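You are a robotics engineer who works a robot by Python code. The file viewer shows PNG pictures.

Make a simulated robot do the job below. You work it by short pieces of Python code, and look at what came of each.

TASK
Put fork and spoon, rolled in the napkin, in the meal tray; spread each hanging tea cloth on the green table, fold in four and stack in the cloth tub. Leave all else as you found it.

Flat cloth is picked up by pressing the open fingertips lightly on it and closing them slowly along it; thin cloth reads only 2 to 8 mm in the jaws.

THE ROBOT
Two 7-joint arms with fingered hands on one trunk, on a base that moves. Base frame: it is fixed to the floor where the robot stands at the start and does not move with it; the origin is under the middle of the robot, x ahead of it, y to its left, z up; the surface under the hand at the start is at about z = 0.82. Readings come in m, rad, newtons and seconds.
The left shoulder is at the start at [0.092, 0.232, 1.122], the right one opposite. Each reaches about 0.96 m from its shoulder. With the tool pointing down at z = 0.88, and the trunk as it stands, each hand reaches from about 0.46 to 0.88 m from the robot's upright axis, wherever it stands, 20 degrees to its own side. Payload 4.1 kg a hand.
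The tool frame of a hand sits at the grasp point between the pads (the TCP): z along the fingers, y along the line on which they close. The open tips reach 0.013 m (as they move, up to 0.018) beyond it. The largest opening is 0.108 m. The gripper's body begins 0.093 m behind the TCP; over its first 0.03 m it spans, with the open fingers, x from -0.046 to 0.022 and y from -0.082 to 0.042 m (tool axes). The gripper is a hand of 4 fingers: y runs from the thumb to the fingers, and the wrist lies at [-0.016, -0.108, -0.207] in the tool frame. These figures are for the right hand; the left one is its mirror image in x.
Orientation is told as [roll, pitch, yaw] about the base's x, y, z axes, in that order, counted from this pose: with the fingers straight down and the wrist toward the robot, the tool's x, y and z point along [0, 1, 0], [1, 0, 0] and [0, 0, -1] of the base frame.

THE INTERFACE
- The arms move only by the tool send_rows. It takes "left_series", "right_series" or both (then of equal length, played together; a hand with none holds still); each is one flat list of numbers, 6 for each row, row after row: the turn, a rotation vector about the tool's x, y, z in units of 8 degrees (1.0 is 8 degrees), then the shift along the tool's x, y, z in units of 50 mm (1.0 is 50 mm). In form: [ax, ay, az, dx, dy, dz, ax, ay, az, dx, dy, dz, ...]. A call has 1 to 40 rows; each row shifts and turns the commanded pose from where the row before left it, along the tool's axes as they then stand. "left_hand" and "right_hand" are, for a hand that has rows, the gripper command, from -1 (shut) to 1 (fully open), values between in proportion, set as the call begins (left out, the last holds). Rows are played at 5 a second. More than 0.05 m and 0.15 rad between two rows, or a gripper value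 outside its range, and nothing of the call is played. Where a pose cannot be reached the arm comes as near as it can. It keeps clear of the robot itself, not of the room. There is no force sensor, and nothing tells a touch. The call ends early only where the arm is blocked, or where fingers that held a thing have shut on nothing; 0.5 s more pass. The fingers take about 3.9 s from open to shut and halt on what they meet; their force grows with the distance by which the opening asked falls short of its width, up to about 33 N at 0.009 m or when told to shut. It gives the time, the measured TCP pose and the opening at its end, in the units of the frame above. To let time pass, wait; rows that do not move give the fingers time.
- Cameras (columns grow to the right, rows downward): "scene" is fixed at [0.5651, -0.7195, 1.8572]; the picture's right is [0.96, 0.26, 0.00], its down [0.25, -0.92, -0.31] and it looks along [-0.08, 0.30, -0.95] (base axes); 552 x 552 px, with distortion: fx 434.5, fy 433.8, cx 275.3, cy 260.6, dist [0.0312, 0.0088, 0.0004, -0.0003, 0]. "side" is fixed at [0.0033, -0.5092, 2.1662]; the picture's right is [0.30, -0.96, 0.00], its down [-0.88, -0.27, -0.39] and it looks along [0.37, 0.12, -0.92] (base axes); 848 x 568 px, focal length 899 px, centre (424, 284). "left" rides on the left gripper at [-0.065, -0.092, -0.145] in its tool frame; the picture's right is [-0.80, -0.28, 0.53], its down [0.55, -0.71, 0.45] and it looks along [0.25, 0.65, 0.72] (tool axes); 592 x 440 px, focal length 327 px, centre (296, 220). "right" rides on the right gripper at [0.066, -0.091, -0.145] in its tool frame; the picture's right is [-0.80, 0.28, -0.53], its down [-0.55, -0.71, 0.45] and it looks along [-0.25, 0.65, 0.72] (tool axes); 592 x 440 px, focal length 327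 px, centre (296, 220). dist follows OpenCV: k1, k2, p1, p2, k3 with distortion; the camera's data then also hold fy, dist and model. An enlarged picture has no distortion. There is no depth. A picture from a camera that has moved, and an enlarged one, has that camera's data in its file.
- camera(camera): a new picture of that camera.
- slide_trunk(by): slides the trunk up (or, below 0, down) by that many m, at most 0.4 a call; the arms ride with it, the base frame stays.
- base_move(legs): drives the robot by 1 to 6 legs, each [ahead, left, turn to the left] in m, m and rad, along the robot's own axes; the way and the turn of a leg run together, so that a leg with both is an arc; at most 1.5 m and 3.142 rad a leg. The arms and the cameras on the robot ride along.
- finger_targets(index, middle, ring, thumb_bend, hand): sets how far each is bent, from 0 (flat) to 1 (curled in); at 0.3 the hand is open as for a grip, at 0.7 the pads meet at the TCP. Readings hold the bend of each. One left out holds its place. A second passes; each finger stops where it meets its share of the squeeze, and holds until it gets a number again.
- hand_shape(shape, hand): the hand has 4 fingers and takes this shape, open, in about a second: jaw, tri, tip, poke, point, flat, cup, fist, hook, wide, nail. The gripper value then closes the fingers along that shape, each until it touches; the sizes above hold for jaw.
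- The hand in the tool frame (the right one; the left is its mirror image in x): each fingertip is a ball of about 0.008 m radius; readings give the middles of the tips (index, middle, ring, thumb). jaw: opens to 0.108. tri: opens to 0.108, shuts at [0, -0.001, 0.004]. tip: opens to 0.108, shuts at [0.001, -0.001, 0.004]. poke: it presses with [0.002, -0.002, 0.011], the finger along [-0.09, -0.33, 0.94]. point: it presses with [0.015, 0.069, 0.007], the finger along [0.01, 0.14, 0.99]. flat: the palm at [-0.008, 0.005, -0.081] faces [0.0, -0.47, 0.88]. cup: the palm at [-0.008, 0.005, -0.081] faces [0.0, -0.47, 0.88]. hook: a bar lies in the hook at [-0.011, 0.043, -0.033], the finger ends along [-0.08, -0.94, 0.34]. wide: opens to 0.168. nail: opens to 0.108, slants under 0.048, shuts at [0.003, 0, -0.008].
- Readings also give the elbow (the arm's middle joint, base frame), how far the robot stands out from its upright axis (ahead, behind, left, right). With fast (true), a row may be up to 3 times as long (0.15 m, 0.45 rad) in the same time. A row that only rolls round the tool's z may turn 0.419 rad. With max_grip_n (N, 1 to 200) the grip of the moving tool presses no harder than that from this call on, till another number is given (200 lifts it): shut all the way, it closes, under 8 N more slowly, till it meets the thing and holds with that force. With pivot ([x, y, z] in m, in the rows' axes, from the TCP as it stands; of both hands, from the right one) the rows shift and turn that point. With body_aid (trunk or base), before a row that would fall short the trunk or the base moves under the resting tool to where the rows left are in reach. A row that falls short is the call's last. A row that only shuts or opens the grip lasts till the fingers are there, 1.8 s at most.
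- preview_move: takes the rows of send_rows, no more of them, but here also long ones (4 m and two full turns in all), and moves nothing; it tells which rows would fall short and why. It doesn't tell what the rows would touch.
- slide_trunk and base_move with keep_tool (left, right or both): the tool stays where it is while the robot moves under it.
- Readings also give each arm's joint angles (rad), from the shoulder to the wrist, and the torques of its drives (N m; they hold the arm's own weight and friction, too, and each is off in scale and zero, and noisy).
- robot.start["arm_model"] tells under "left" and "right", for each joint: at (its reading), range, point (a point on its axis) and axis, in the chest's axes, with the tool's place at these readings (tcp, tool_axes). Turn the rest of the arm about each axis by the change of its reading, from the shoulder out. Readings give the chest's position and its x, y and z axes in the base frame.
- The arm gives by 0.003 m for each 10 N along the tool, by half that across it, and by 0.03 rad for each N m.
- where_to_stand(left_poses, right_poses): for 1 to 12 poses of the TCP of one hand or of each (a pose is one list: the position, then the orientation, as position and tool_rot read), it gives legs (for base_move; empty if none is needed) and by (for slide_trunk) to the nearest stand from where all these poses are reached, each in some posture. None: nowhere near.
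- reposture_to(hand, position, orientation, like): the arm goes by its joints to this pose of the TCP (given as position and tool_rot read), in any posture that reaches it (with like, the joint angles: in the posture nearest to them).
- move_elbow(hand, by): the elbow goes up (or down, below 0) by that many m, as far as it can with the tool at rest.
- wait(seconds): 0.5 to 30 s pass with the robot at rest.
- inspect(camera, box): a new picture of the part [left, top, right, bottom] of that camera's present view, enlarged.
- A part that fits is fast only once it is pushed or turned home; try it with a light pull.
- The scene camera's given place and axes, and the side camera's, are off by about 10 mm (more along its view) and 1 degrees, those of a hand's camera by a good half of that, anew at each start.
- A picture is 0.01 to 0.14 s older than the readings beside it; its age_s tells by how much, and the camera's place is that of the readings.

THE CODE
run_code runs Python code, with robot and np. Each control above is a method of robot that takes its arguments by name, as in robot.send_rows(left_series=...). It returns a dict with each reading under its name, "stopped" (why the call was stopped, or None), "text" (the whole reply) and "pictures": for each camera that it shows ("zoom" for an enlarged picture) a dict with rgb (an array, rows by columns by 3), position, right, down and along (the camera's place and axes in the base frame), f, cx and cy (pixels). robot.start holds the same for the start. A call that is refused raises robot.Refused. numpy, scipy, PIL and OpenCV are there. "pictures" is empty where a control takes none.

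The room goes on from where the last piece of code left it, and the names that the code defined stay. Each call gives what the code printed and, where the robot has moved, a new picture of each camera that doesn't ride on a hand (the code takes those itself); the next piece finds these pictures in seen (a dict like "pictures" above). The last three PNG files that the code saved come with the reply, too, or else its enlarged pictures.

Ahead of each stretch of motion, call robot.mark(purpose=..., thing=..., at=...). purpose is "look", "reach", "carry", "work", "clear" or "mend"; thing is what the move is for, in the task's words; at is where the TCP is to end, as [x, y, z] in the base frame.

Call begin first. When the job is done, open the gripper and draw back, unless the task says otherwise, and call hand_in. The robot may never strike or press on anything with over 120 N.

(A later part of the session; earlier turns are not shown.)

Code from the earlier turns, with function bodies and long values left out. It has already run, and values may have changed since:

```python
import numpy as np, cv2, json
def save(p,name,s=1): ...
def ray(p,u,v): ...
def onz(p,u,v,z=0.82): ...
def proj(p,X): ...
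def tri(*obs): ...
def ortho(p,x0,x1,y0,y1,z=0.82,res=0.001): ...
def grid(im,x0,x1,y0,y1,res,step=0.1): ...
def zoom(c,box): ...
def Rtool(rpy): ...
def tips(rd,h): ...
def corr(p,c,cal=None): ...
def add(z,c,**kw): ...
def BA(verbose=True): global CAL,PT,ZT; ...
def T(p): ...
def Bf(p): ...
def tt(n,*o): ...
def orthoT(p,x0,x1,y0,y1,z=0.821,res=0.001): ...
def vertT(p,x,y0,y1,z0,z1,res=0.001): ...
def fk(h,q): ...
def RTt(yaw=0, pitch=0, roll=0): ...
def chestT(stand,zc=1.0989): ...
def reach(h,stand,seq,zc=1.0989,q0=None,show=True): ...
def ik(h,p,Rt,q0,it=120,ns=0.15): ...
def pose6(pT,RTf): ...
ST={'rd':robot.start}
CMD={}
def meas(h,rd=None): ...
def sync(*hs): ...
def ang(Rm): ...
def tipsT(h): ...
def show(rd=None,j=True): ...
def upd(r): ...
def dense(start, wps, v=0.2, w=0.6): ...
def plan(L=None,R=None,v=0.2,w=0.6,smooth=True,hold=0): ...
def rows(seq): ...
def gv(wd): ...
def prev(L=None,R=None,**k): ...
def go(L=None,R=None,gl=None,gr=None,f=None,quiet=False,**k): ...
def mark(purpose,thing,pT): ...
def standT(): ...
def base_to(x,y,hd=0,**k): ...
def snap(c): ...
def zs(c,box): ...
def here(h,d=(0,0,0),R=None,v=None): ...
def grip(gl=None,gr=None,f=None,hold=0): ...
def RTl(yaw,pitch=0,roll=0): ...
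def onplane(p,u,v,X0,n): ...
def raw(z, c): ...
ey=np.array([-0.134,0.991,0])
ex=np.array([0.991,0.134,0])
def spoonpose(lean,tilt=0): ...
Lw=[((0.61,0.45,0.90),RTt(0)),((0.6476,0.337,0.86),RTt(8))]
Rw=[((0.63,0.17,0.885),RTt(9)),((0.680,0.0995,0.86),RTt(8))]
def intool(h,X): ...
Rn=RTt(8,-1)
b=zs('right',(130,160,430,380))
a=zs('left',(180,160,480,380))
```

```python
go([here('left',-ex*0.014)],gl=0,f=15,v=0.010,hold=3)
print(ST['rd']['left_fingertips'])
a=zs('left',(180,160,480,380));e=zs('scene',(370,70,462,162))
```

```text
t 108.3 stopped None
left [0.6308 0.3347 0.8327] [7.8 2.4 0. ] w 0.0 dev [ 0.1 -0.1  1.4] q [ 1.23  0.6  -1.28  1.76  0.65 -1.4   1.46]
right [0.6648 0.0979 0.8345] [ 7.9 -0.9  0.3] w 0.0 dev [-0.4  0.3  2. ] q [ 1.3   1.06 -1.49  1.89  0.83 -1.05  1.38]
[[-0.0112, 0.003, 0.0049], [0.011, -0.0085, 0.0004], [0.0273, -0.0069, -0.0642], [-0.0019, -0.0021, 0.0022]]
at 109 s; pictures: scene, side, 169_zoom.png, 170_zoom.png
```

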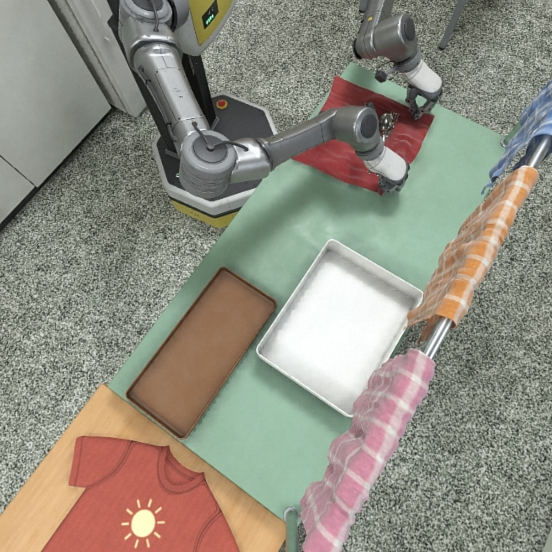

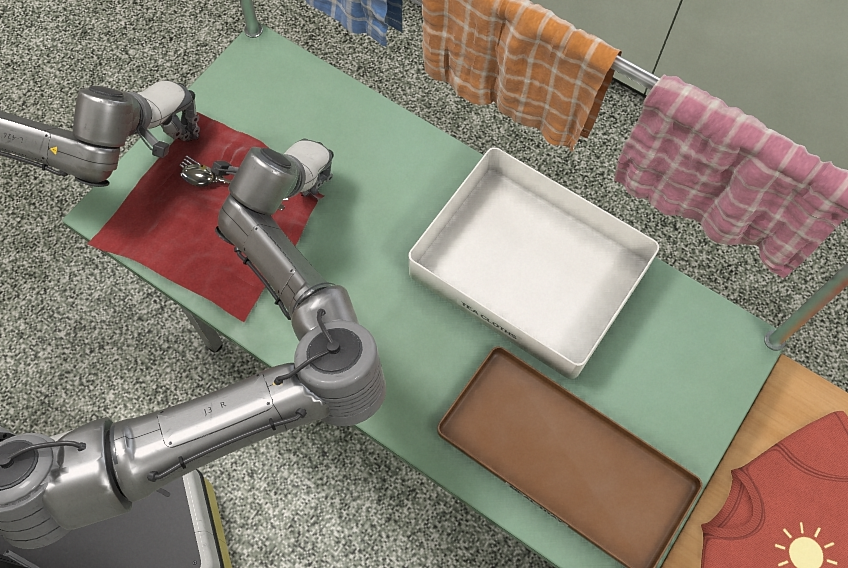

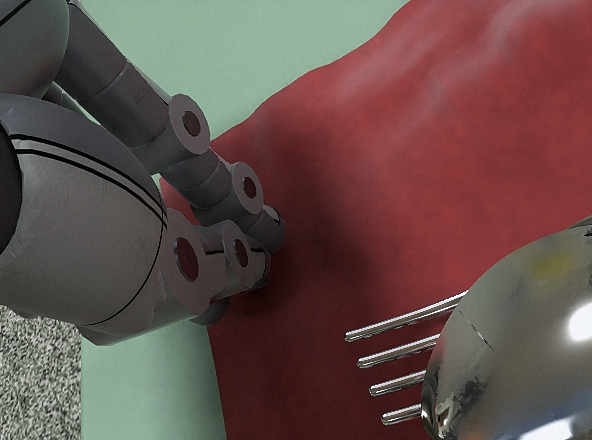

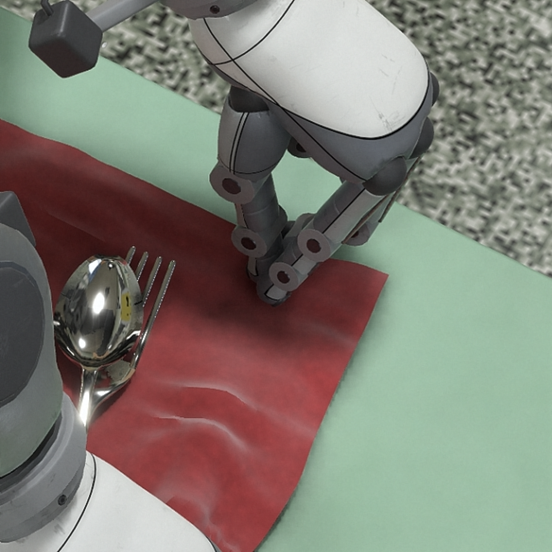

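```python
E=[T(onz(a,*uv,0.823)) for uv in [(162,180),(215,135),(300,80)]]
print([intool('left',x) for x in E],E)
off=intool('left',E[1])[1]
pl_=CMD['left'][0]+ex*(off-0.040)-ey*0.004
go([here('left',(0,0,0.006),v=0.03),(np.r_[pl_[:2],0.8375],RTt(8,1.2),0.003)],gl=0.046,smooth=False,hold=3,quiet=True)
go([(np.r_[pl_[:2],0.8295],RTt(8,1.2))],v=0.03,hold=1)
print(tipsT('left'))
a=zs('left',(180,160,480,380))
```

```text
[array([0.0202, 0.0483, 0.0117]), array([-0.005 ,  0.0523,  0.0119]), array([-0.041 ,  0.0515,  0.0119])] [array([0.6764, 0.3614, 0.823 ]), array([0.6837, 0.337 , 0.823 ]), array([0.6878, 0.3011, 0.823 ])]
t 117.8 stopped None
left [0.6447 0.3319 0.833 ] [7.8 1.  0.1] w 0.0468 dev [ 1.3 -0.7  3.5] q [ 1.26  0.58 -1.29  1.69  0.7  -1.37  1.43]
right [0.6648 0.0978 0.8345] [ 7.9 -0.9  0.3] w 0.0 dev [-0.3  0.2  2. ] q [ 1.3   1.06 -1.49  1.89  0.83 -1.05  1.38]
[[0.6751 0.3266 0.8293]
 [0.6744 0.3443 0.8292]
 [0.6325 0.3566 0.893 ]
 [0.6121 0.3304 0.8288]]
at 118 s; pictures: scene, side, 174_zoom.png
```

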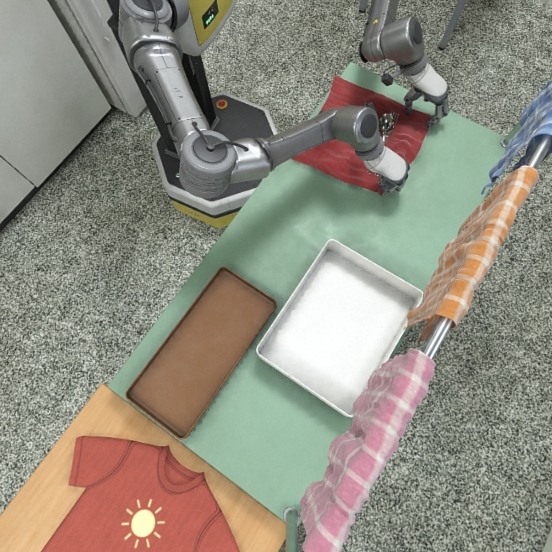

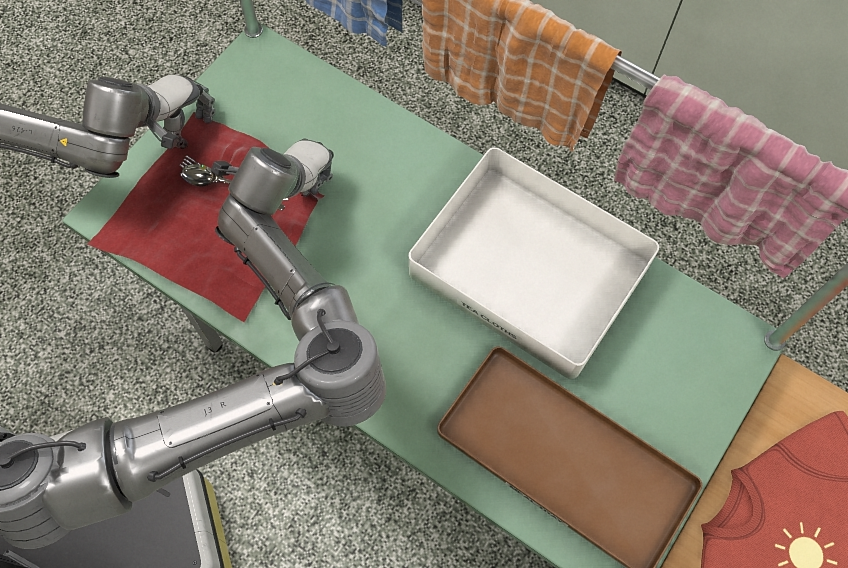

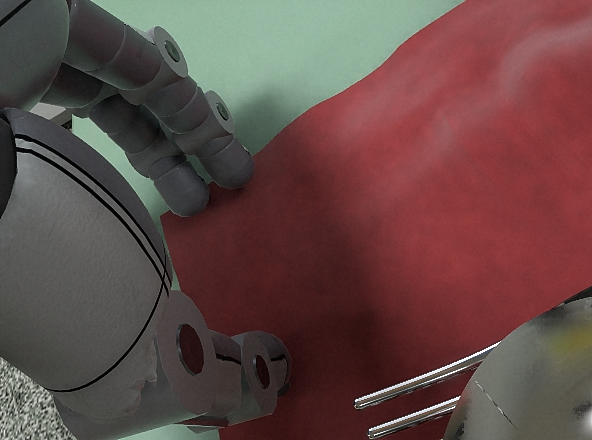

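```python
go([here('left',-ex*0.012)],gl=0,f=15,v=0.007,hold=3)
print(ST['rd']['left_fingertips'])
a=zs('left',(180,160,480,380));e=zs('scene',(370,70,462,162))
```

```text
t 120.8 stopped None
left [0.6327 0.33   0.8341] [7.8 1.  0. ] w 0.0 dev [ 1.1 -1.   4.6] q [ 1.25  0.59 -1.29  1.74  0.69 -1.4   1.45]
right [0.6647 0.0979 0.8346] [ 7.9 -0.8  0.3] w 0.0 dev [-0.5  0.3  2.1] q [ 1.3   1.06 -1.49  1.89  0.83 -1.04  1.38]
[[-0.0087, -0.0003, 0.0043], [0.0091, -0.0006, 0.0044], [0.027, -0.0078, -0.061], [-0.0002, -0.009, 0.0047]]
at 122 s; pictures: scene, side, 177_zoom.png, 178_zoom.png
```

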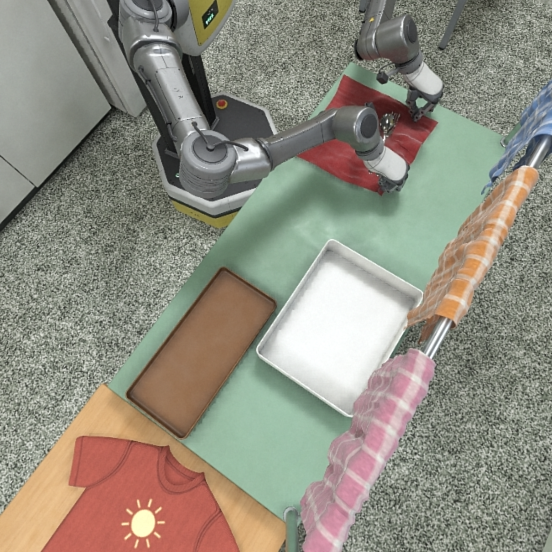

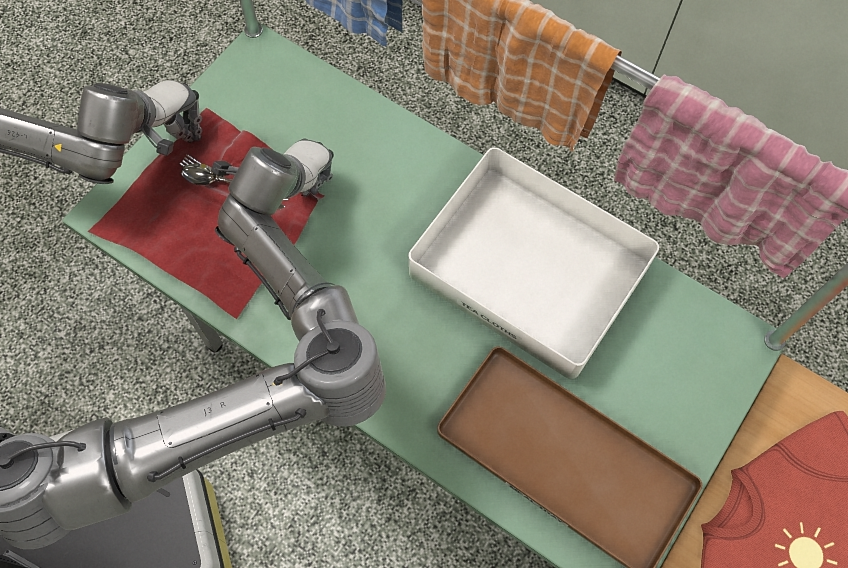

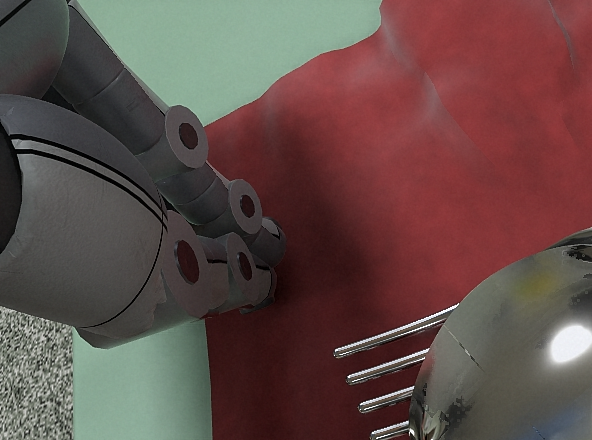

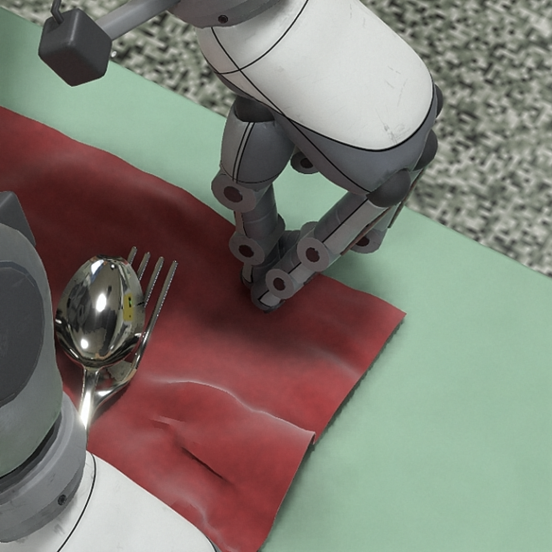

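```python
for uv in [(405,314),(315,437),(330,280),(170,180),(0,108)]:print(T(onz(e,*uv,0.823)))
for uv in [(177,262),(134,248)]:print('tine',T(onz(e,*uv,0.84)))
Dn=snap('side')
for uv in [(89,230),(236,318),(210,108)]:print(T(onz(Dn,*uv,0.823)))
print(ST['rd']['left_joint torques'],tipsT('left'),tipsT('right'))
b=zs('right',(0,100,440,440));c1=zs('side',(60,80,380,340))
```

```text
[0.6932 0.3487 0.823 ]
[0.6894 0.2684 0.823 ]
[0.6559 0.3467 0.823 ]
[0.5675 0.356  0.823 ]
[0.4802 0.349  0.823 ]
tine [0.5949 0.3041 0.84  ]
tine [0.5748 0.3002 0.84  ]
[0.3975 0.3516 0.823 ]
[0.4169 0.0507 0.823 ]
[0.6986 0.3433 0.823 ]
[19.53, 6.43, 7.54, 2.72, -0.81, -0.37, 0.24] [[0.6336 0.3213 0.8298]
 [0.6309 0.3389 0.8297]
 [0.6203 0.3555 0.895 ]
 [0.6239 0.3286 0.8292]] [[0.6705 0.1087 0.8293]
 [0.6701 0.0864 0.8311]
 [0.6652 0.0698 0.906 ]
 [0.6588 0.0993 0.8307]]
at 122 s; pictures: 181_zoom.png, 182_zoom.png
```

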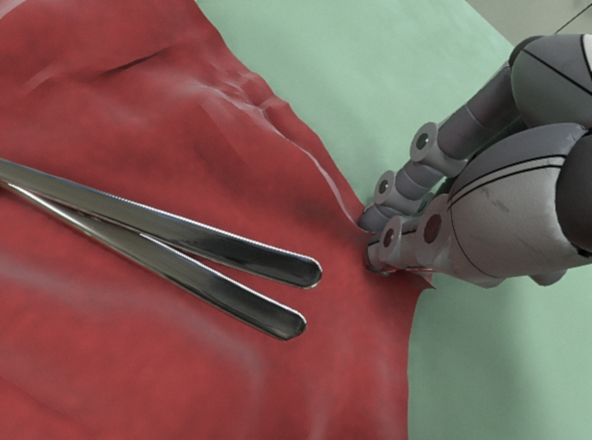

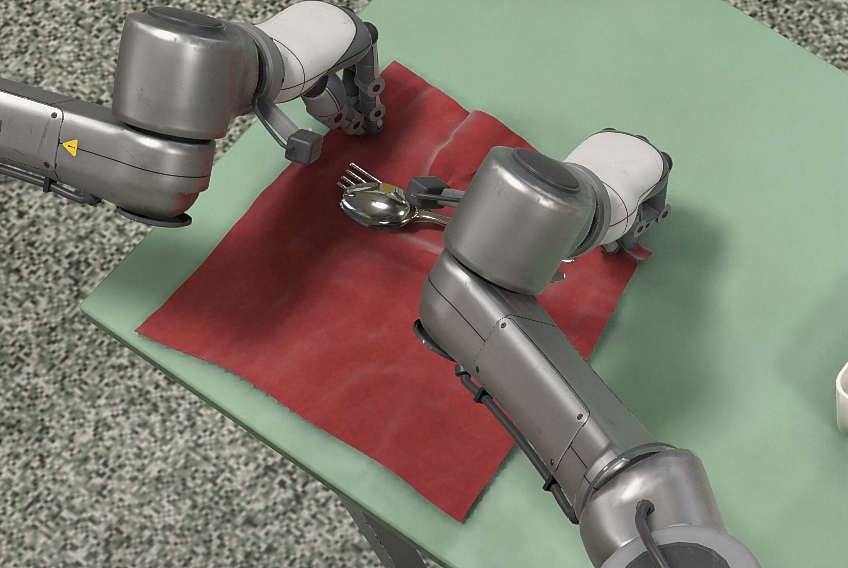

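```python
mark('mend','napkin',(0.638,0.331,0.831))
go([here('left',(0,0,0.009),v=0.04),((0.638,0.331,0.8385),RTt(0,0.3),0.003)],gl=0.075,smooth=False,hold=5,quiet=True)
go([((0.638,0.331,0.831),RTt(0,0.3))],v=0.03,hold=1)
print(tipsT('left'))
go([here('left',(-0.006,0,0))],gl=0.05,f=15,v=0.006)
print(tipsT('left'))
a=zs('left',(150,130,500,410));e=zs('scene',(370,70,462,162))
```

```text
t 126.5 stopped None
left [0.6401 0.3305 0.8325] [0.1 0.6 0.4] w 0.073 dev [ 2.1 -0.5  1.5] q [ 1.25  0.61 -1.29  1.72  0.72 -1.29  1.32]
right [0.6649 0.0979 0.8345] [ 7.9 -0.9  0.3] w 0.0 dev [-0.2  0.3  2. ] q [ 1.3   1.06 -1.49  1.89  0.83 -1.05  1.39]
[[0.6837 0.3205 0.8289]
 [0.685  0.3412 0.8283]
 [0.6318 0.3572 0.8928]
 [0.595  0.335  0.8296]]
t 128.0 stopped None
left [0.6339 0.3309 0.8315] [0.1 0.5 0.3] w 0.0346 dev [ 1.9 -0.1  0.5] q [ 1.25  0.62 -1.29  1.74  0.72 -1.3   1.33]
right [0.665  0.0979 0.8345] [ 7.9 -0.9  0.3] w 0.0 dev [-0.1  0.3  2. ] q [ 1.3   1.06 -1.49  1.89  0.83 -1.05  1.39]
[[0.6547 0.3214 0.8284]
 [0.6561 0.3397 0.8303]
 [0.6247 0.3577 0.8967]
 [0.617  0.331  0.8304]]
at 129 s; pictures: scene, side, 186_zoom.png, 187_zoom.png
```

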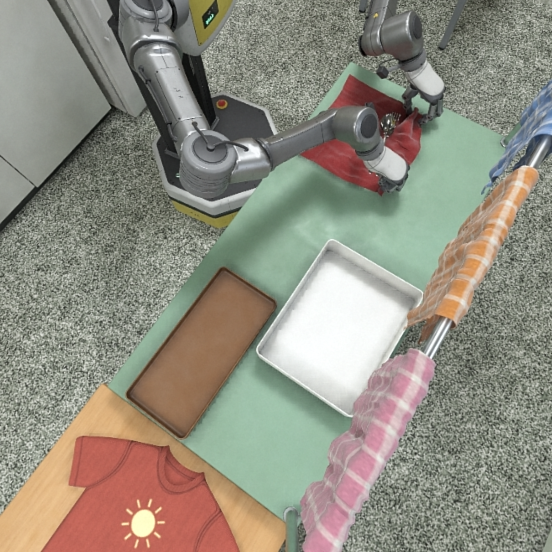

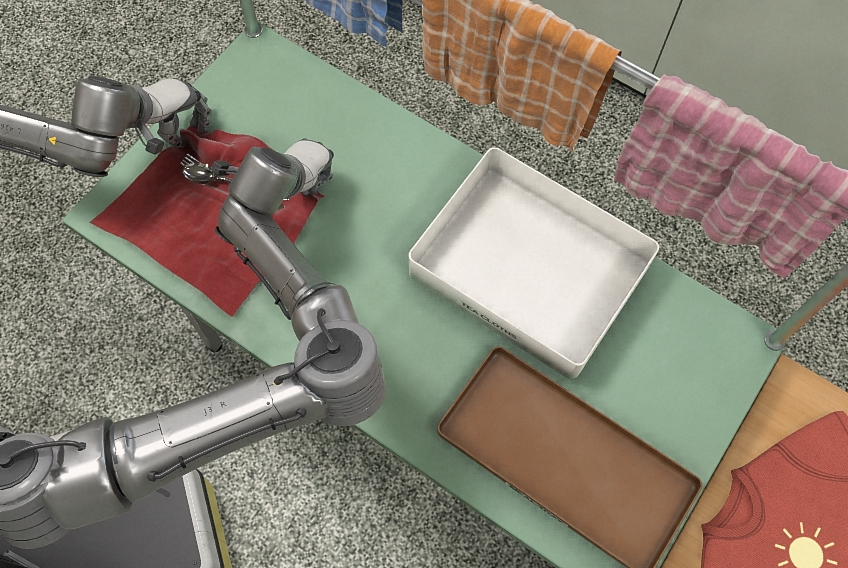

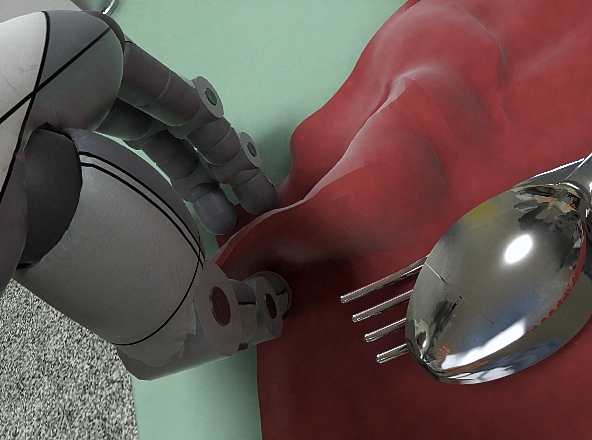

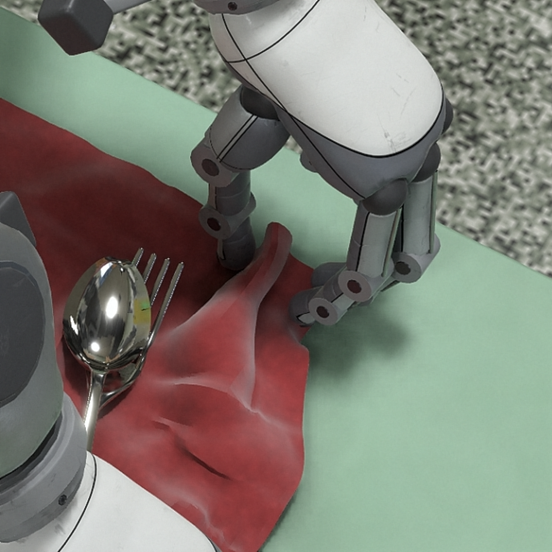

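```python
go([here('left',(-0.003,0,0.001))],gl=0,f=15,v=0.003,hold=2)
print(ST['rd']['left_fingertips'])
mark('work','napkin',(0.62,0.33,0.86))
go([here('left',(-0.002,0,0.025))],[here('right',(-0.004,0,0.025))],v=0.04)
a=zs('left',(150,130,500,410));b=zs('right',(90,130,440,410));c1=zs('side',(80,80,380,330))
```

```text
t 131.0 stopped None
left [0.6308 0.3311 0.8331] [0.1 0.5 0.4] w 0.0072 dev [1.8 0.1 1.1] q [ 1.25  0.62 -1.29  1.75  0.72 -1.31  1.33]
right [0.665  0.0979 0.8345] [ 7.9 -0.9  0.3] w 0.0 dev [-0.1  0.3  2. ] q [ 1.3   1.06 -1.49  1.89  0.83 -1.05  1.39]
[[-0.0096, 0.01, 0.0047], [0.0095, 0.0078, 0.0021], [0.0268, -0.0053, -0.0709], [-0.0026, -0.0052, 0.0007]]
t 132.3 stopped None
left [0.6286 0.3307 0.8574] [0.1 0.5 0.4] w 0.007 dev [ 1.6 -0.3  0.4] q [ 1.27  0.64 -1.26  1.78  0.75 -1.34  1.32]
right [0.6608 0.0973 0.8571] [ 7.9 -1.   0.2] w 0.0 dev [-0.4 -0.3 -0.4] q [ 1.33  1.08 -1.47  1.92  0.87 -1.08  1.37]
at 132 s; pictures: scene, side, 191_zoom.png, 192_zoom.png, 193_zoom.png
```

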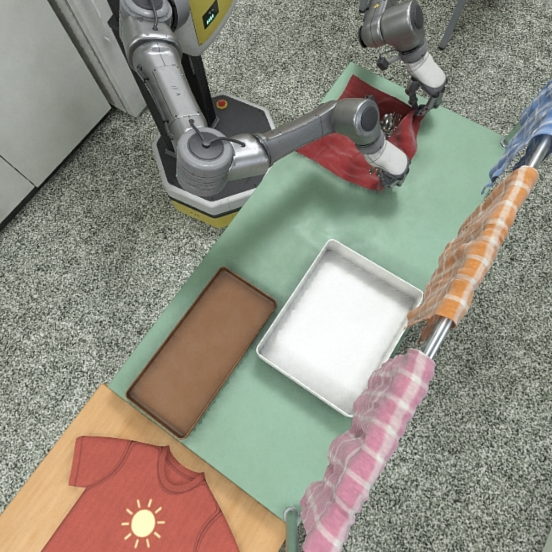

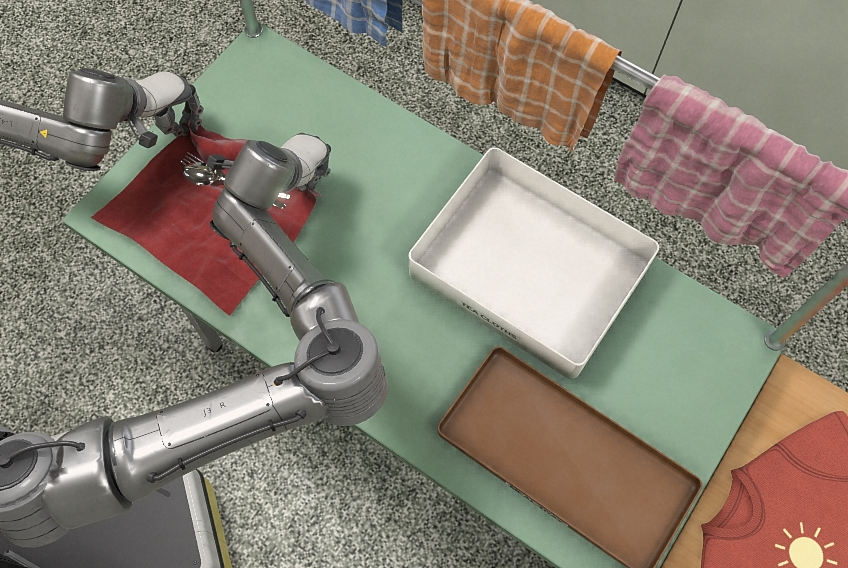

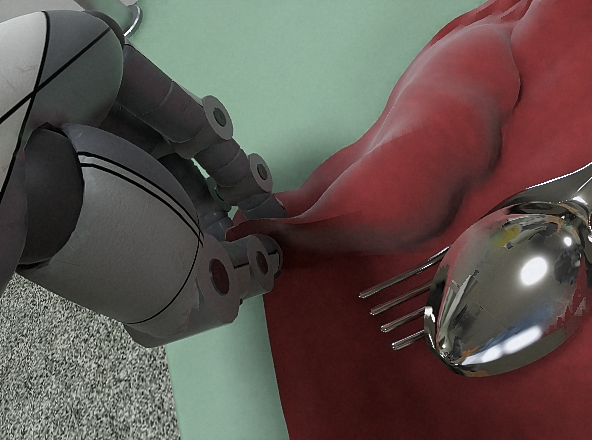

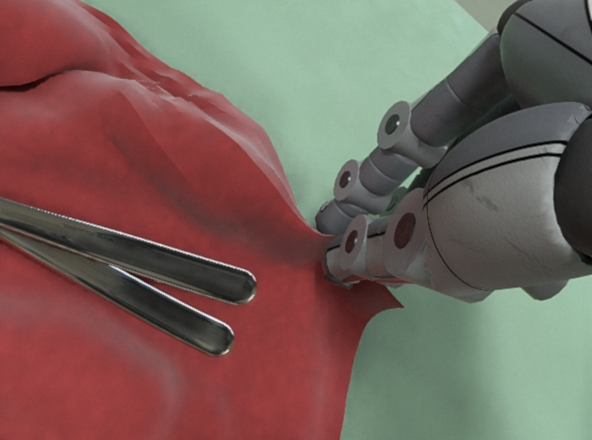

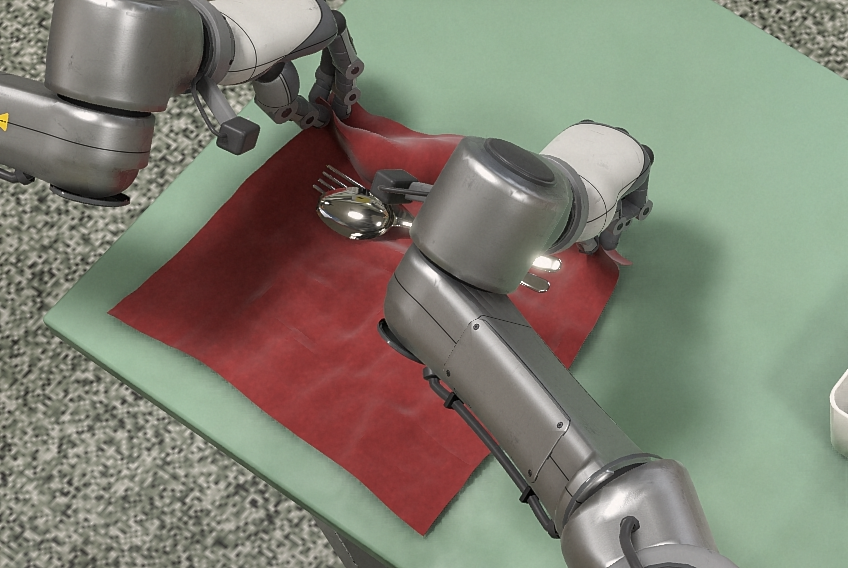

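```python
mark('work','napkin',(0.545,0.10,0.85))
go([((0.612,0.333,0.872),RTt(0,6)),((0.580,0.335,0.878),RTt(0,14))],[((0.645,0.096,0.895),RTt(6,6)),((0.605,0.095,0.91),RTt(4,14))],v=0.05)
a=zs('left',(150,130,550,430));b=zs('right',(40,130,440,430));c1=zs('side',(80,80,380,330))
```

```text
t 134.6 stopped None
left [0.5814 0.3349 0.8788] [ 0.1 13.9  0. ] w 0.007 dev [ 1.4 -0.1  0.8] q [ 1.19  0.73 -1.3   2.06  0.42 -1.42  1.51]
right [0.6047 0.0949 0.9095] [ 4.  14.  -0.1] w 0.0 dev [-0.3 -0.1 -0.5] q [ 1.28  1.19 -1.46  2.26  0.5  -1.28  1.68]
at 135 s; pictures: scene, side, 196_zoom.png, 197_zoom.png, 198_zoom.png
```

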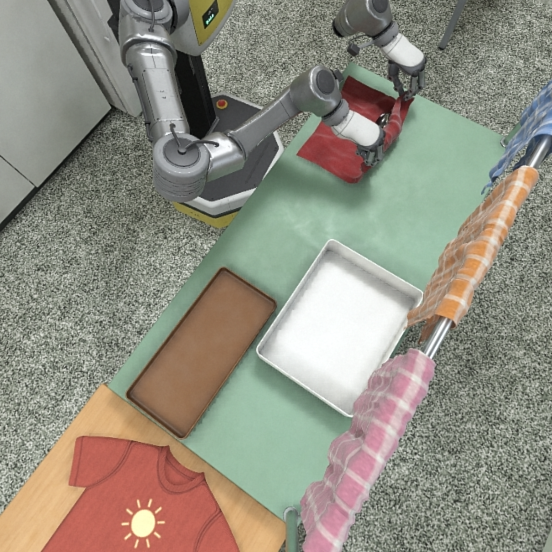

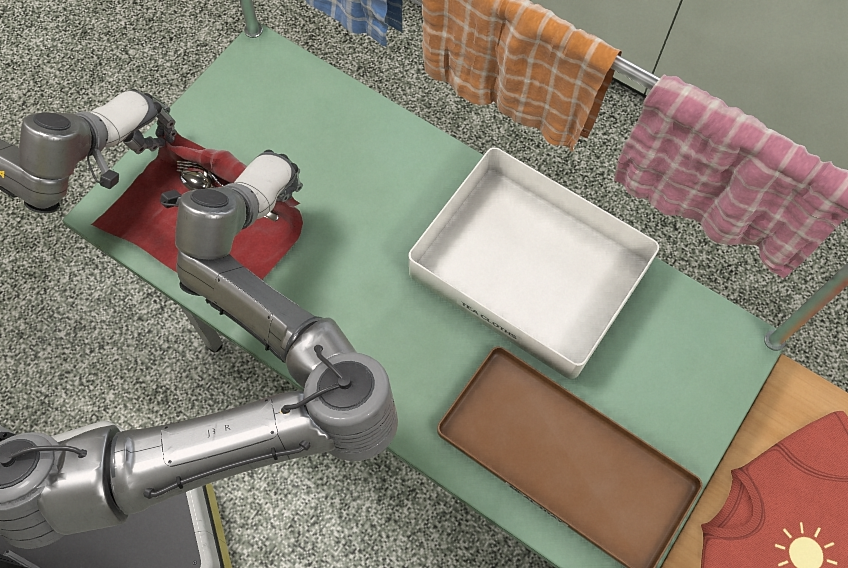

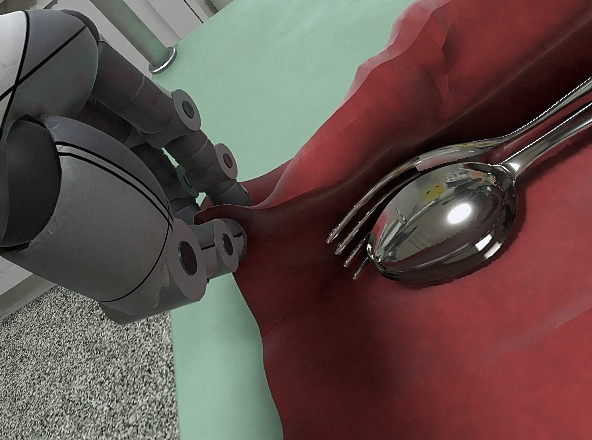

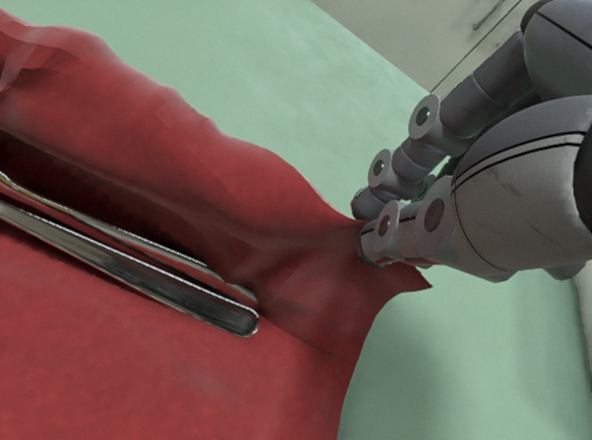

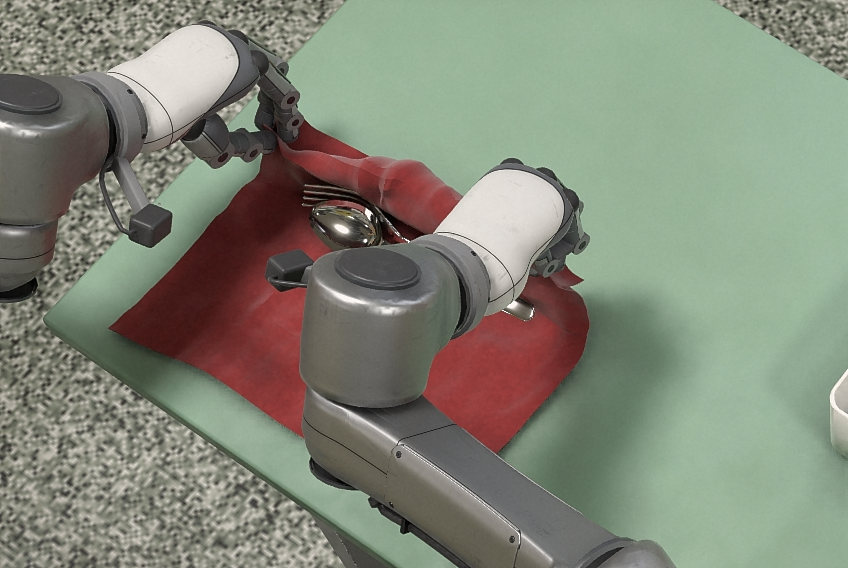

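```python
Lw=[((0.552,0.338,0.872),RTt(0,20)),((0.525,0.340,0.853),RTt(0,24))];Rw=[((0.570,0.093,0.892),RTt(4,20)),((0.535,0.091,0.856),RTt(4,24))]
prev(Lw,Rw)
go(Lw,Rw,v=0.05)
a=zs('left',(150,100,592,430));b=zs('right',(0,100,440,430));e=zs('scene',(300,70,440,210))
```

```text
3 rows: every row is in reach
left fingertips at the last pose, as now bent (base frame): [[0.614, 0.143, 0.854], [0.618, 0.163, 0.854], [0.584, 0.192, 0.916], [0.602, 0.155, 0.851]]
right fingertips at the last pose, as now bent (base frame): [[0.546, -0.075, 0.854], [0.537, -0.095, 0.853], [0.497, -0.101, 0.918], [0.533, -0.08, 0.85]]
t 137.4 stopped None
left [0.5266 0.3398 0.8534] [ 0.  24.   0.3] w 0.0065 dev [ 1.6 -0.2  0.4] q [ 1.05  0.75 -1.41  2.22  0.04 -1.51  1.63]
right [0.5344 0.0913 0.8554] [ 3.8 23.7  0.1] w 0.0 dev [-0.6  0.3 -0.6] q [ 1.06  1.17 -1.57  2.41  0.   -1.46  1.87]
at 137 s; pictures: scene, side, 202_zoom.png, 203_zoom.png, 204_zoom.png
```

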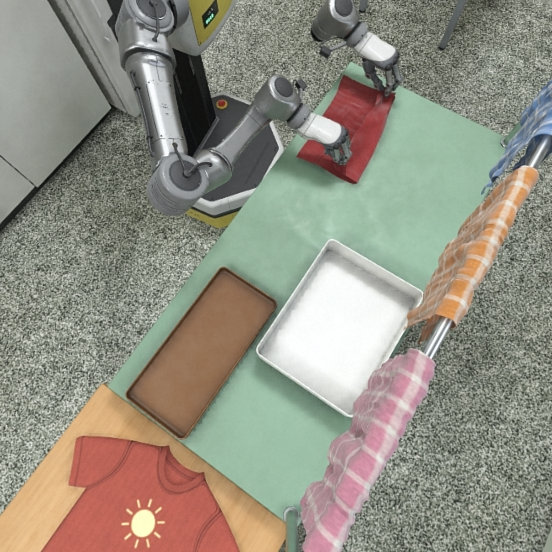

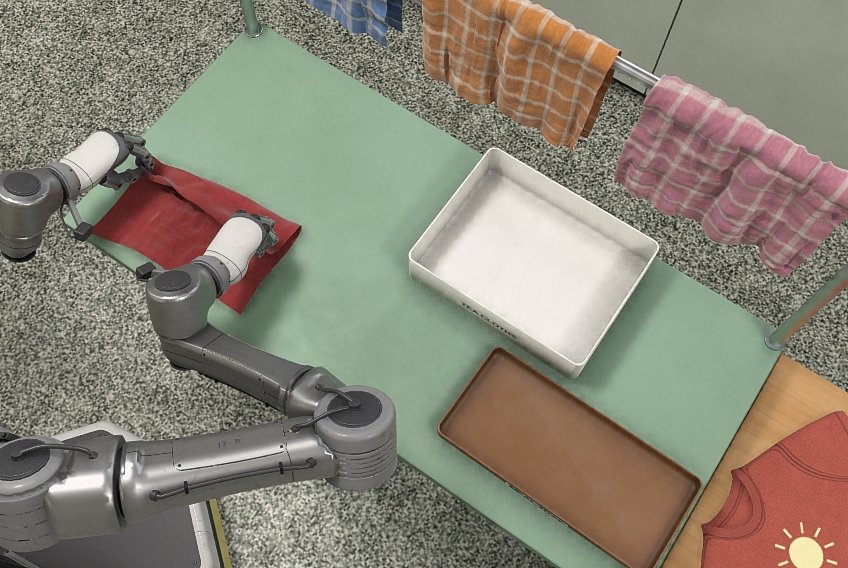

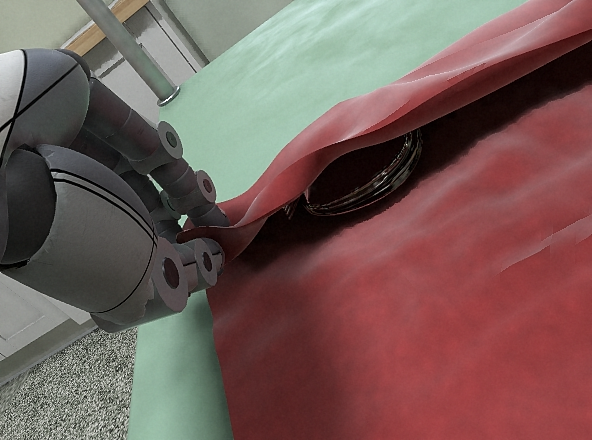

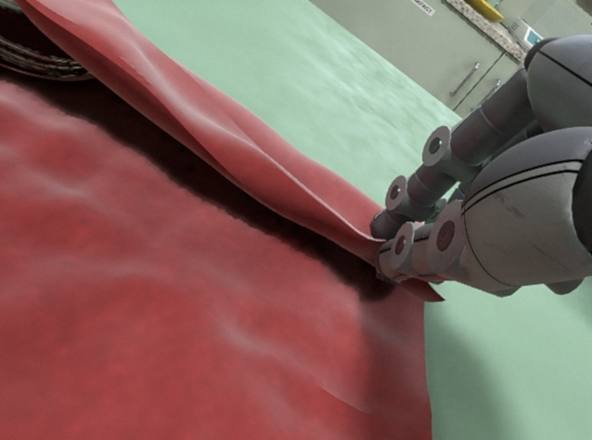

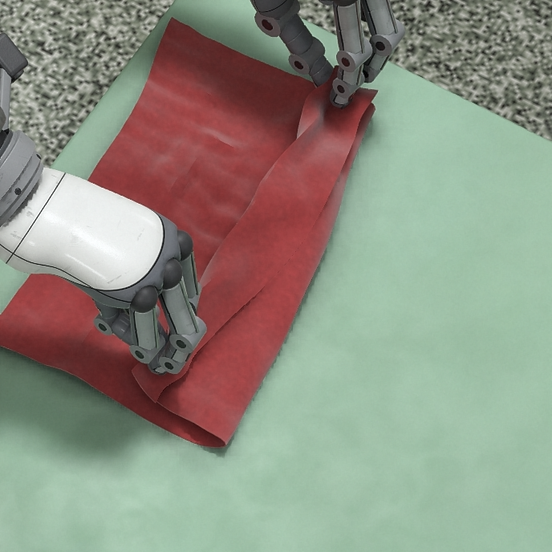

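```python
mark('clear','napkin',(0.50,0.09,0.89))
go([here('left',(-0.004,0,-0.006))],[here('right',(-0.006,0,-0.010))],v=0.04,quiet=True)
go([here('left',(-0.004,0,0.003))],[here('right',(-0.004,0,0.003))],gl=0.03,gr=0.03,v=0.005,quiet=True)
Lw=[here('left',(-0.015,0,0.035),RTt(0,15))];Rw=[here('right',(-0.015,0,0.035),RTt(4,15))]
go(Lw,Rw,v=0.06)
a=zs('left',(0,0,592,440));e=zs('scene',(290,60,440,210));c1=zs('side',(70,100,350,330))
```

```text
t 141.1 stopped None
left [0.5036 0.34   0.8862] [ 0.1 15.1  0.2] w 0.0317 dev [ 1.6 -0.   1.2] q [ 1.14  0.78 -1.32  2.32  0.35 -1.6   1.6 ]
right [0.5093 0.0909 0.8834] [ 4.4 14.9 -0.1] w 0.0314 dev [-0.7 -0.1 -0.6] q [ 1.11  1.21 -1.44  2.52  0.3  -1.5   1.78]
at 141 s; pictures: scene, side, 209_zoom.png, 210_zoom.png, 211_zoom.png
```

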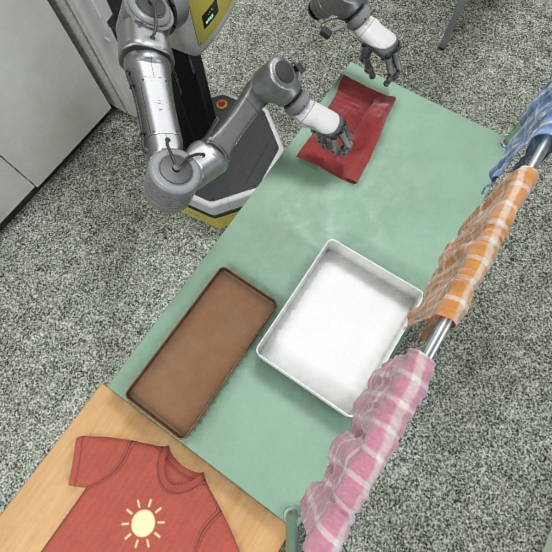

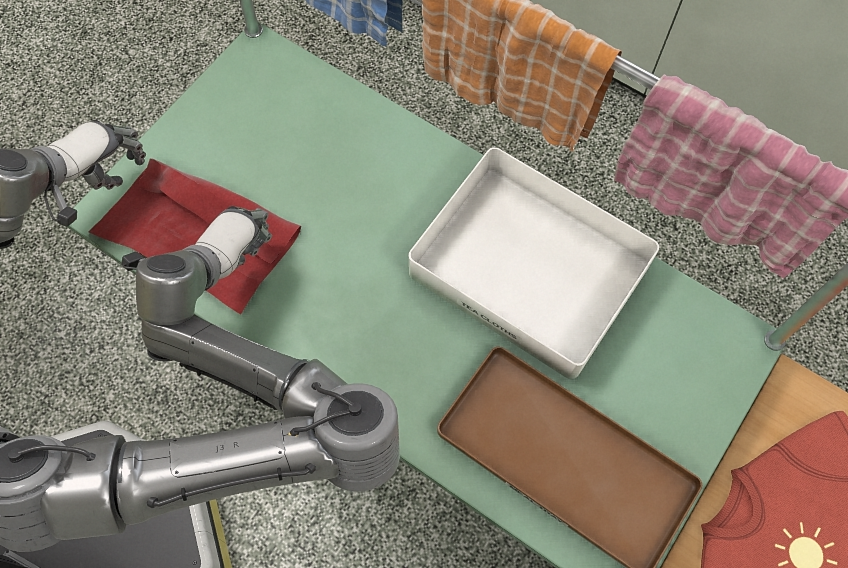

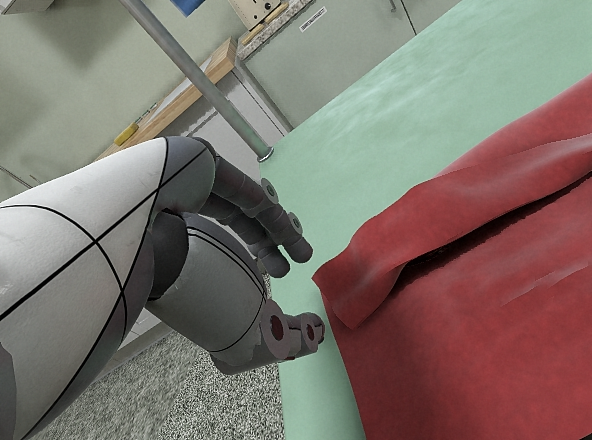

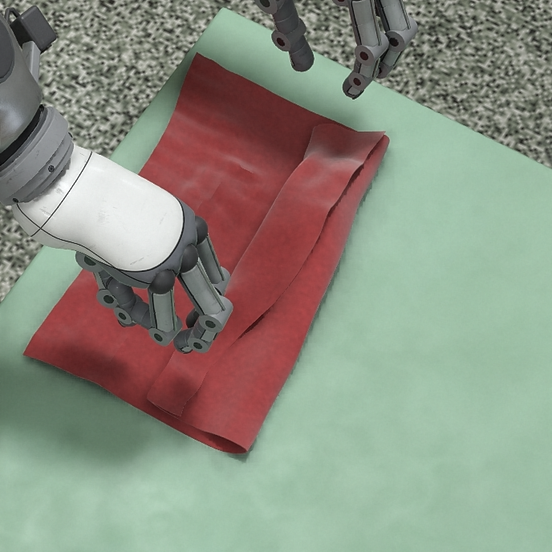

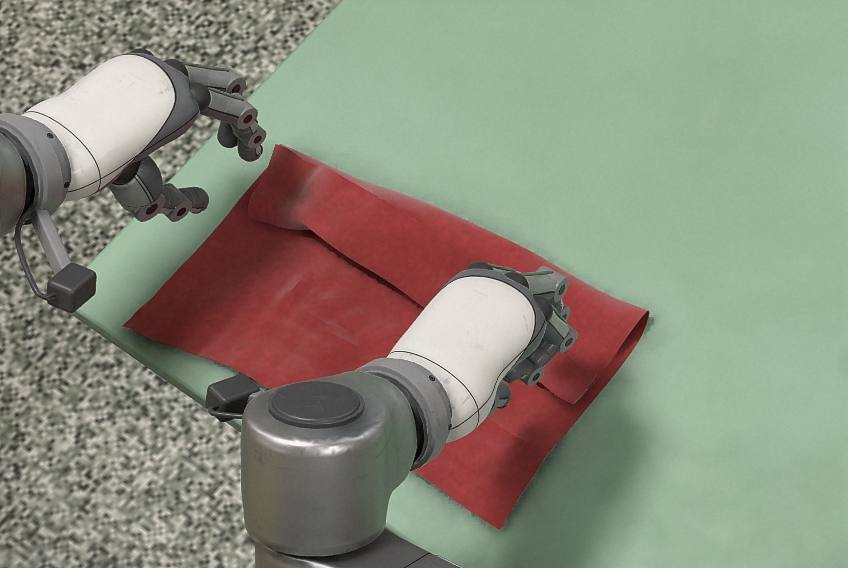

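```python
tt('NL',(e,196,53),(c1,124,325));tt('NR',(e,23,354),(c1,500,529))
tt('fold R',(e,247,452),(c1,648,312));tt('hemfold R',(e,148,398),(c1,575,403));tt('corner L',(e,385,132),(c1,276,144));tt('hemfold L',(e,316,124),(c1,249,217))
B=(0.36,0.72,0.0,0.42)
save(np.hstack([grid(orthoT(p,*B,z=0.828,res=0.0006),*B,0.0006,0.05) for p in (e,c1)]),'o1.png')
b=zs('right',(0,0,592,440))
```

```text
NL [0.3938 0.3466 0.8278] [0.0006, 0.0006]
NR [0.4259 0.0477 0.8251] [0.0001, 0.0001]
fold R [0.6043 0.065  0.8284] [0.0001, 0.0001]
hemfold R [0.5229 0.0626 0.8303] [0.0005, 0.0005]
corner L [0.5555 0.3514 0.8379] [0.0003, 0.0003]
hemfold L [0.5052 0.3363 0.8272] [0.0015, 0.0015]
at 141 s; pictures: o1.png
```

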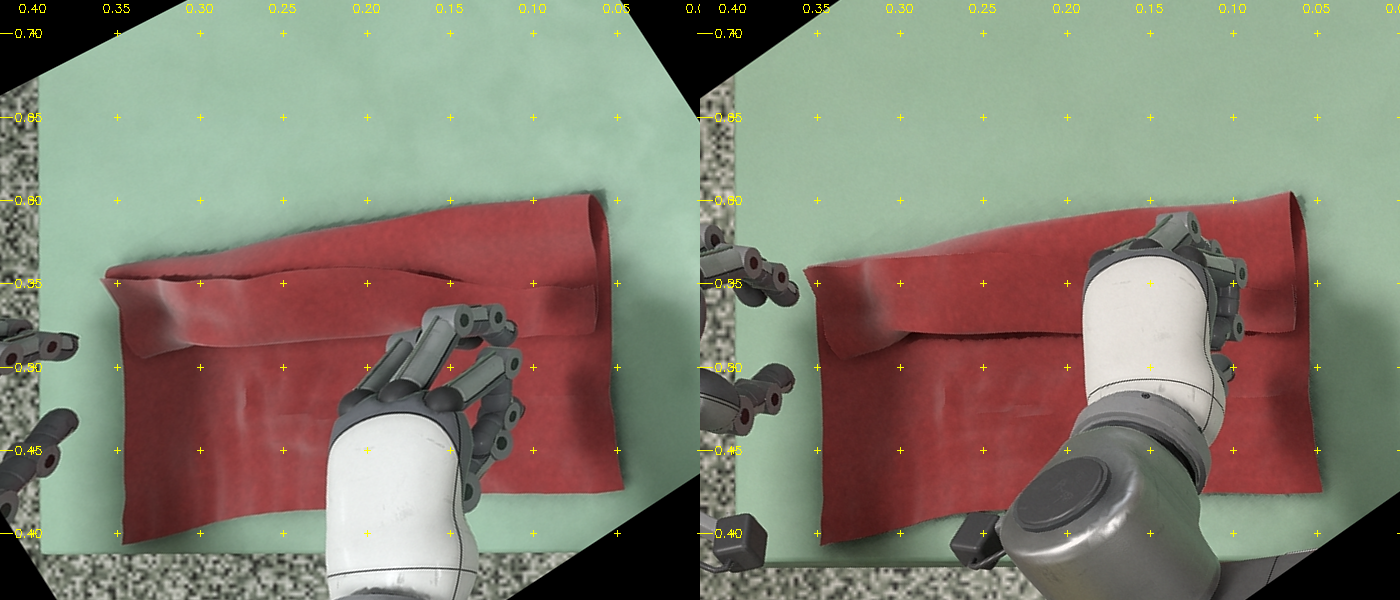

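```python
ql,qr=ST['rd']['left_joint angles'],ST['rd']['right_joint angles']
for st,zc in [((-0.15,0.2,0),1.099),((-0.2,0.2,0),1.099),((-0.17,0.2,0),1.2)]:
  for toe in (0,15):
    print(st,zc,toe)
    for h,y,sg,q0 in (('left',0.315,-1,ql),('right',0.08,1,qr)):
        seq=[((0.5,y,0.88),RTt(0,15)),((0.42,y,0.833),RTt(sg*toe,-3)),((0.365,y,0.833),RTt(sg*toe,-3)),((0.372,y,0.815),RTt(sg*toe,45)),((0.45,y,0.90),RTt(sg*toe,10)),((0.55,y,0.855),RTt(sg*toe,-30))]
        c,Rc_=chestT(st,zc);q=np.array(q0);o=[]
        for p,Rt in seq:
            q,e_=ik(h,Rc_.T@(np.array(p)-c),Rc_.T@Rt,q);o.append('%.3f/%.2f/%.2f'%(e_,q[3],q[5]))
        print('  ',h,o)
```

```text
(-0.15, 0.2, 0) 1.099 0
   left ['0.000/2.15/-1.49', '0.000/2.26/-1.55', '0.000/2.43/-1.62', '0.000/2.24/-1.55', '0.000/2.28/-1.74', '0.000/1.40/-1.58']
   right ['0.000/2.16/-1.43', '0.000/2.27/-1.51', '0.000/2.44/-1.59', '0.000/2.25/-1.53', '0.000/2.29/-1.71', '0.000/1.41/-1.57']
(-0.15, 0.2, 0) 1.099 15
   left ['0.000/2.15/-1.49', '0.000/2.26/-1.36', '0.000/2.43/-1.43', '0.000/2.26/-1.09', '0.000/2.30/-1.40', '0.000/1.38/-1.47']
   right ['0.000/2.16/-1.43', '0.000/2.27/-1.31', '0.000/2.43/-1.40', '0.000/2.26/-1.08', '0.000/2.31/-1.37', '0.000/1.39/-1.46']
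(-0.2, 0.2, 0) 1.099 0
   left ['0.000/1.98/-1.38', '0.000/2.10/-1.48', '0.000/2.28/-1.54', '0.000/2.14/-1.45', '0.000/2.12/-1.61', '0.000/1.08/-1.55']
   right ['0.000/1.99/-1.33', '0.000/2.11/-1.43', '0.000/2.29/-1.51', '0.000/2.15/-1.44', '0.000/2.13/-1.59', '0.000/1.09/-1.54']
(-0.2, 0.2, 0) 1.099 15
   left ['0.000/1.98/-1.38', '0.000/2.10/-1.29', '0.000/2.28/-1.36', '0.000/2.15/-1.00', '0.000/2.14/-1.30', '0.000/1.06/-1.47']
   right ['0.000/1.99/-1.33', '0.000/2.11/-1.24', '0.000/2.28/-1.32', '0.000/2.15/-0.99', '0.000/2.15/-1.27', '0.000/1.07/-1.46']
(-0.17, 0.2, 0) 1.2 0
   left ['0.000/1.95/-1.34', '0.000/2.06/-1.47', '0.000/2.21/-1.57', '0.000/1.93/-1.23', '0.000/2.09/-1.58', '0.000/1.18/-1.53']
   right ['0.000/1.96/-1.30', '0.000/2.07/-1.43', '0.000/2.22/-1.54', '0.000/1.93/-1.23', '0.000/2.10/-1.56', '0.000/1.19/-1.51']
(-0.17, 0.2, 0) 1.2 15
   left ['0.000/1.95/-1.34', '0.000/2.06/-1.26', '0.000/2.22/-1.36', '0.000/1.93/-0.78', '0.000/2.13/-1.28', '0.000/1.17/-1.40']
   right ['0.000/1.96/-1.30', '0.000/2.07/-1.22', '0.000/2.23/-1.33', '0.000/1.93/-0.78', '0.000/2.13/-1.26', '0.000/1.18/-1.39']
at 141 s; pictures: none, as the robot has not moved
```

```python
mark('reach','napkin',(0.4295,0.077,0.834))
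r=base_to(-0.18,0.2,0);assert not r['stopped']
Rm4=RTt(0,-4)
ok=go([((0.4035,0.315,0.855),Rm4),((0.4035,0.315,0.833),Rm4,0.05)],[((0.4295,0.077,0.855),Rm4),((0.4295,0.077,0.8335),Rm4,0.05)],gl=0.035,gr=0.035,v=0.1)
print(tipsT('left'),tipsT('right'))
mark('work','napkin',(0.368,0.077,0.834))
ok=ok and go([here('left',(-0.035,0,0))],[here('right',(-0.061,0,0))],v=0.05)
a=zs('left',(100,100,592,440));b=zs('right',(0,100,492,440));e=zs('scene',(265,55,415,205))
```

```text
stand [-0.1789  0.2023 -0.1638] None
t 144.7 stopped None
left [0.4042 0.3159 0.8343] [ 0.  -3.8  0. ] w 0.0355 dev [0.7 0.9 1.3] q [ 1.09  0.89 -1.23  2.25  0.72 -1.54  1.56]
right [0.4302 0.0779 0.8347] [ 0.1 -3.9  0.2] w 0.0353 dev [0.7 0.9 1.2] q [ 1.25  0.95 -1.4   2.18  0.77 -1.37  1.6 ]
[[0.4278 0.3073 0.8282]
 [0.4292 0.3243 0.8282]
 [0.4009 0.3432 0.8951]
 [0.3784 0.3178 0.8328]] [[0.4543 0.0871 0.8286]
 [0.4539 0.0676 0.8287]
 [0.4263 0.0497 0.8949]
 [0.4054 0.0755 0.8341]]
t 146.5 stopped None
left [0.3692 0.3157 0.8342] [ 0.  -3.7  0. ] w 0.0374 dev [0.7 0.7 1.2] q [ 1.06  0.9  -1.24  2.35  0.69 -1.61  1.62]
right [0.3698 0.0781 0.8344] [-0.  -3.7  0.2] w 0.0367 dev [1.3 1.1 0.9] q [ 1.21  0.99 -1.42  2.37  0.71 -1.47  1.72]
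at 147 s; pictures: scene, side, 217_zoom.png, 218_zoom.png, 219_zoom.png
```

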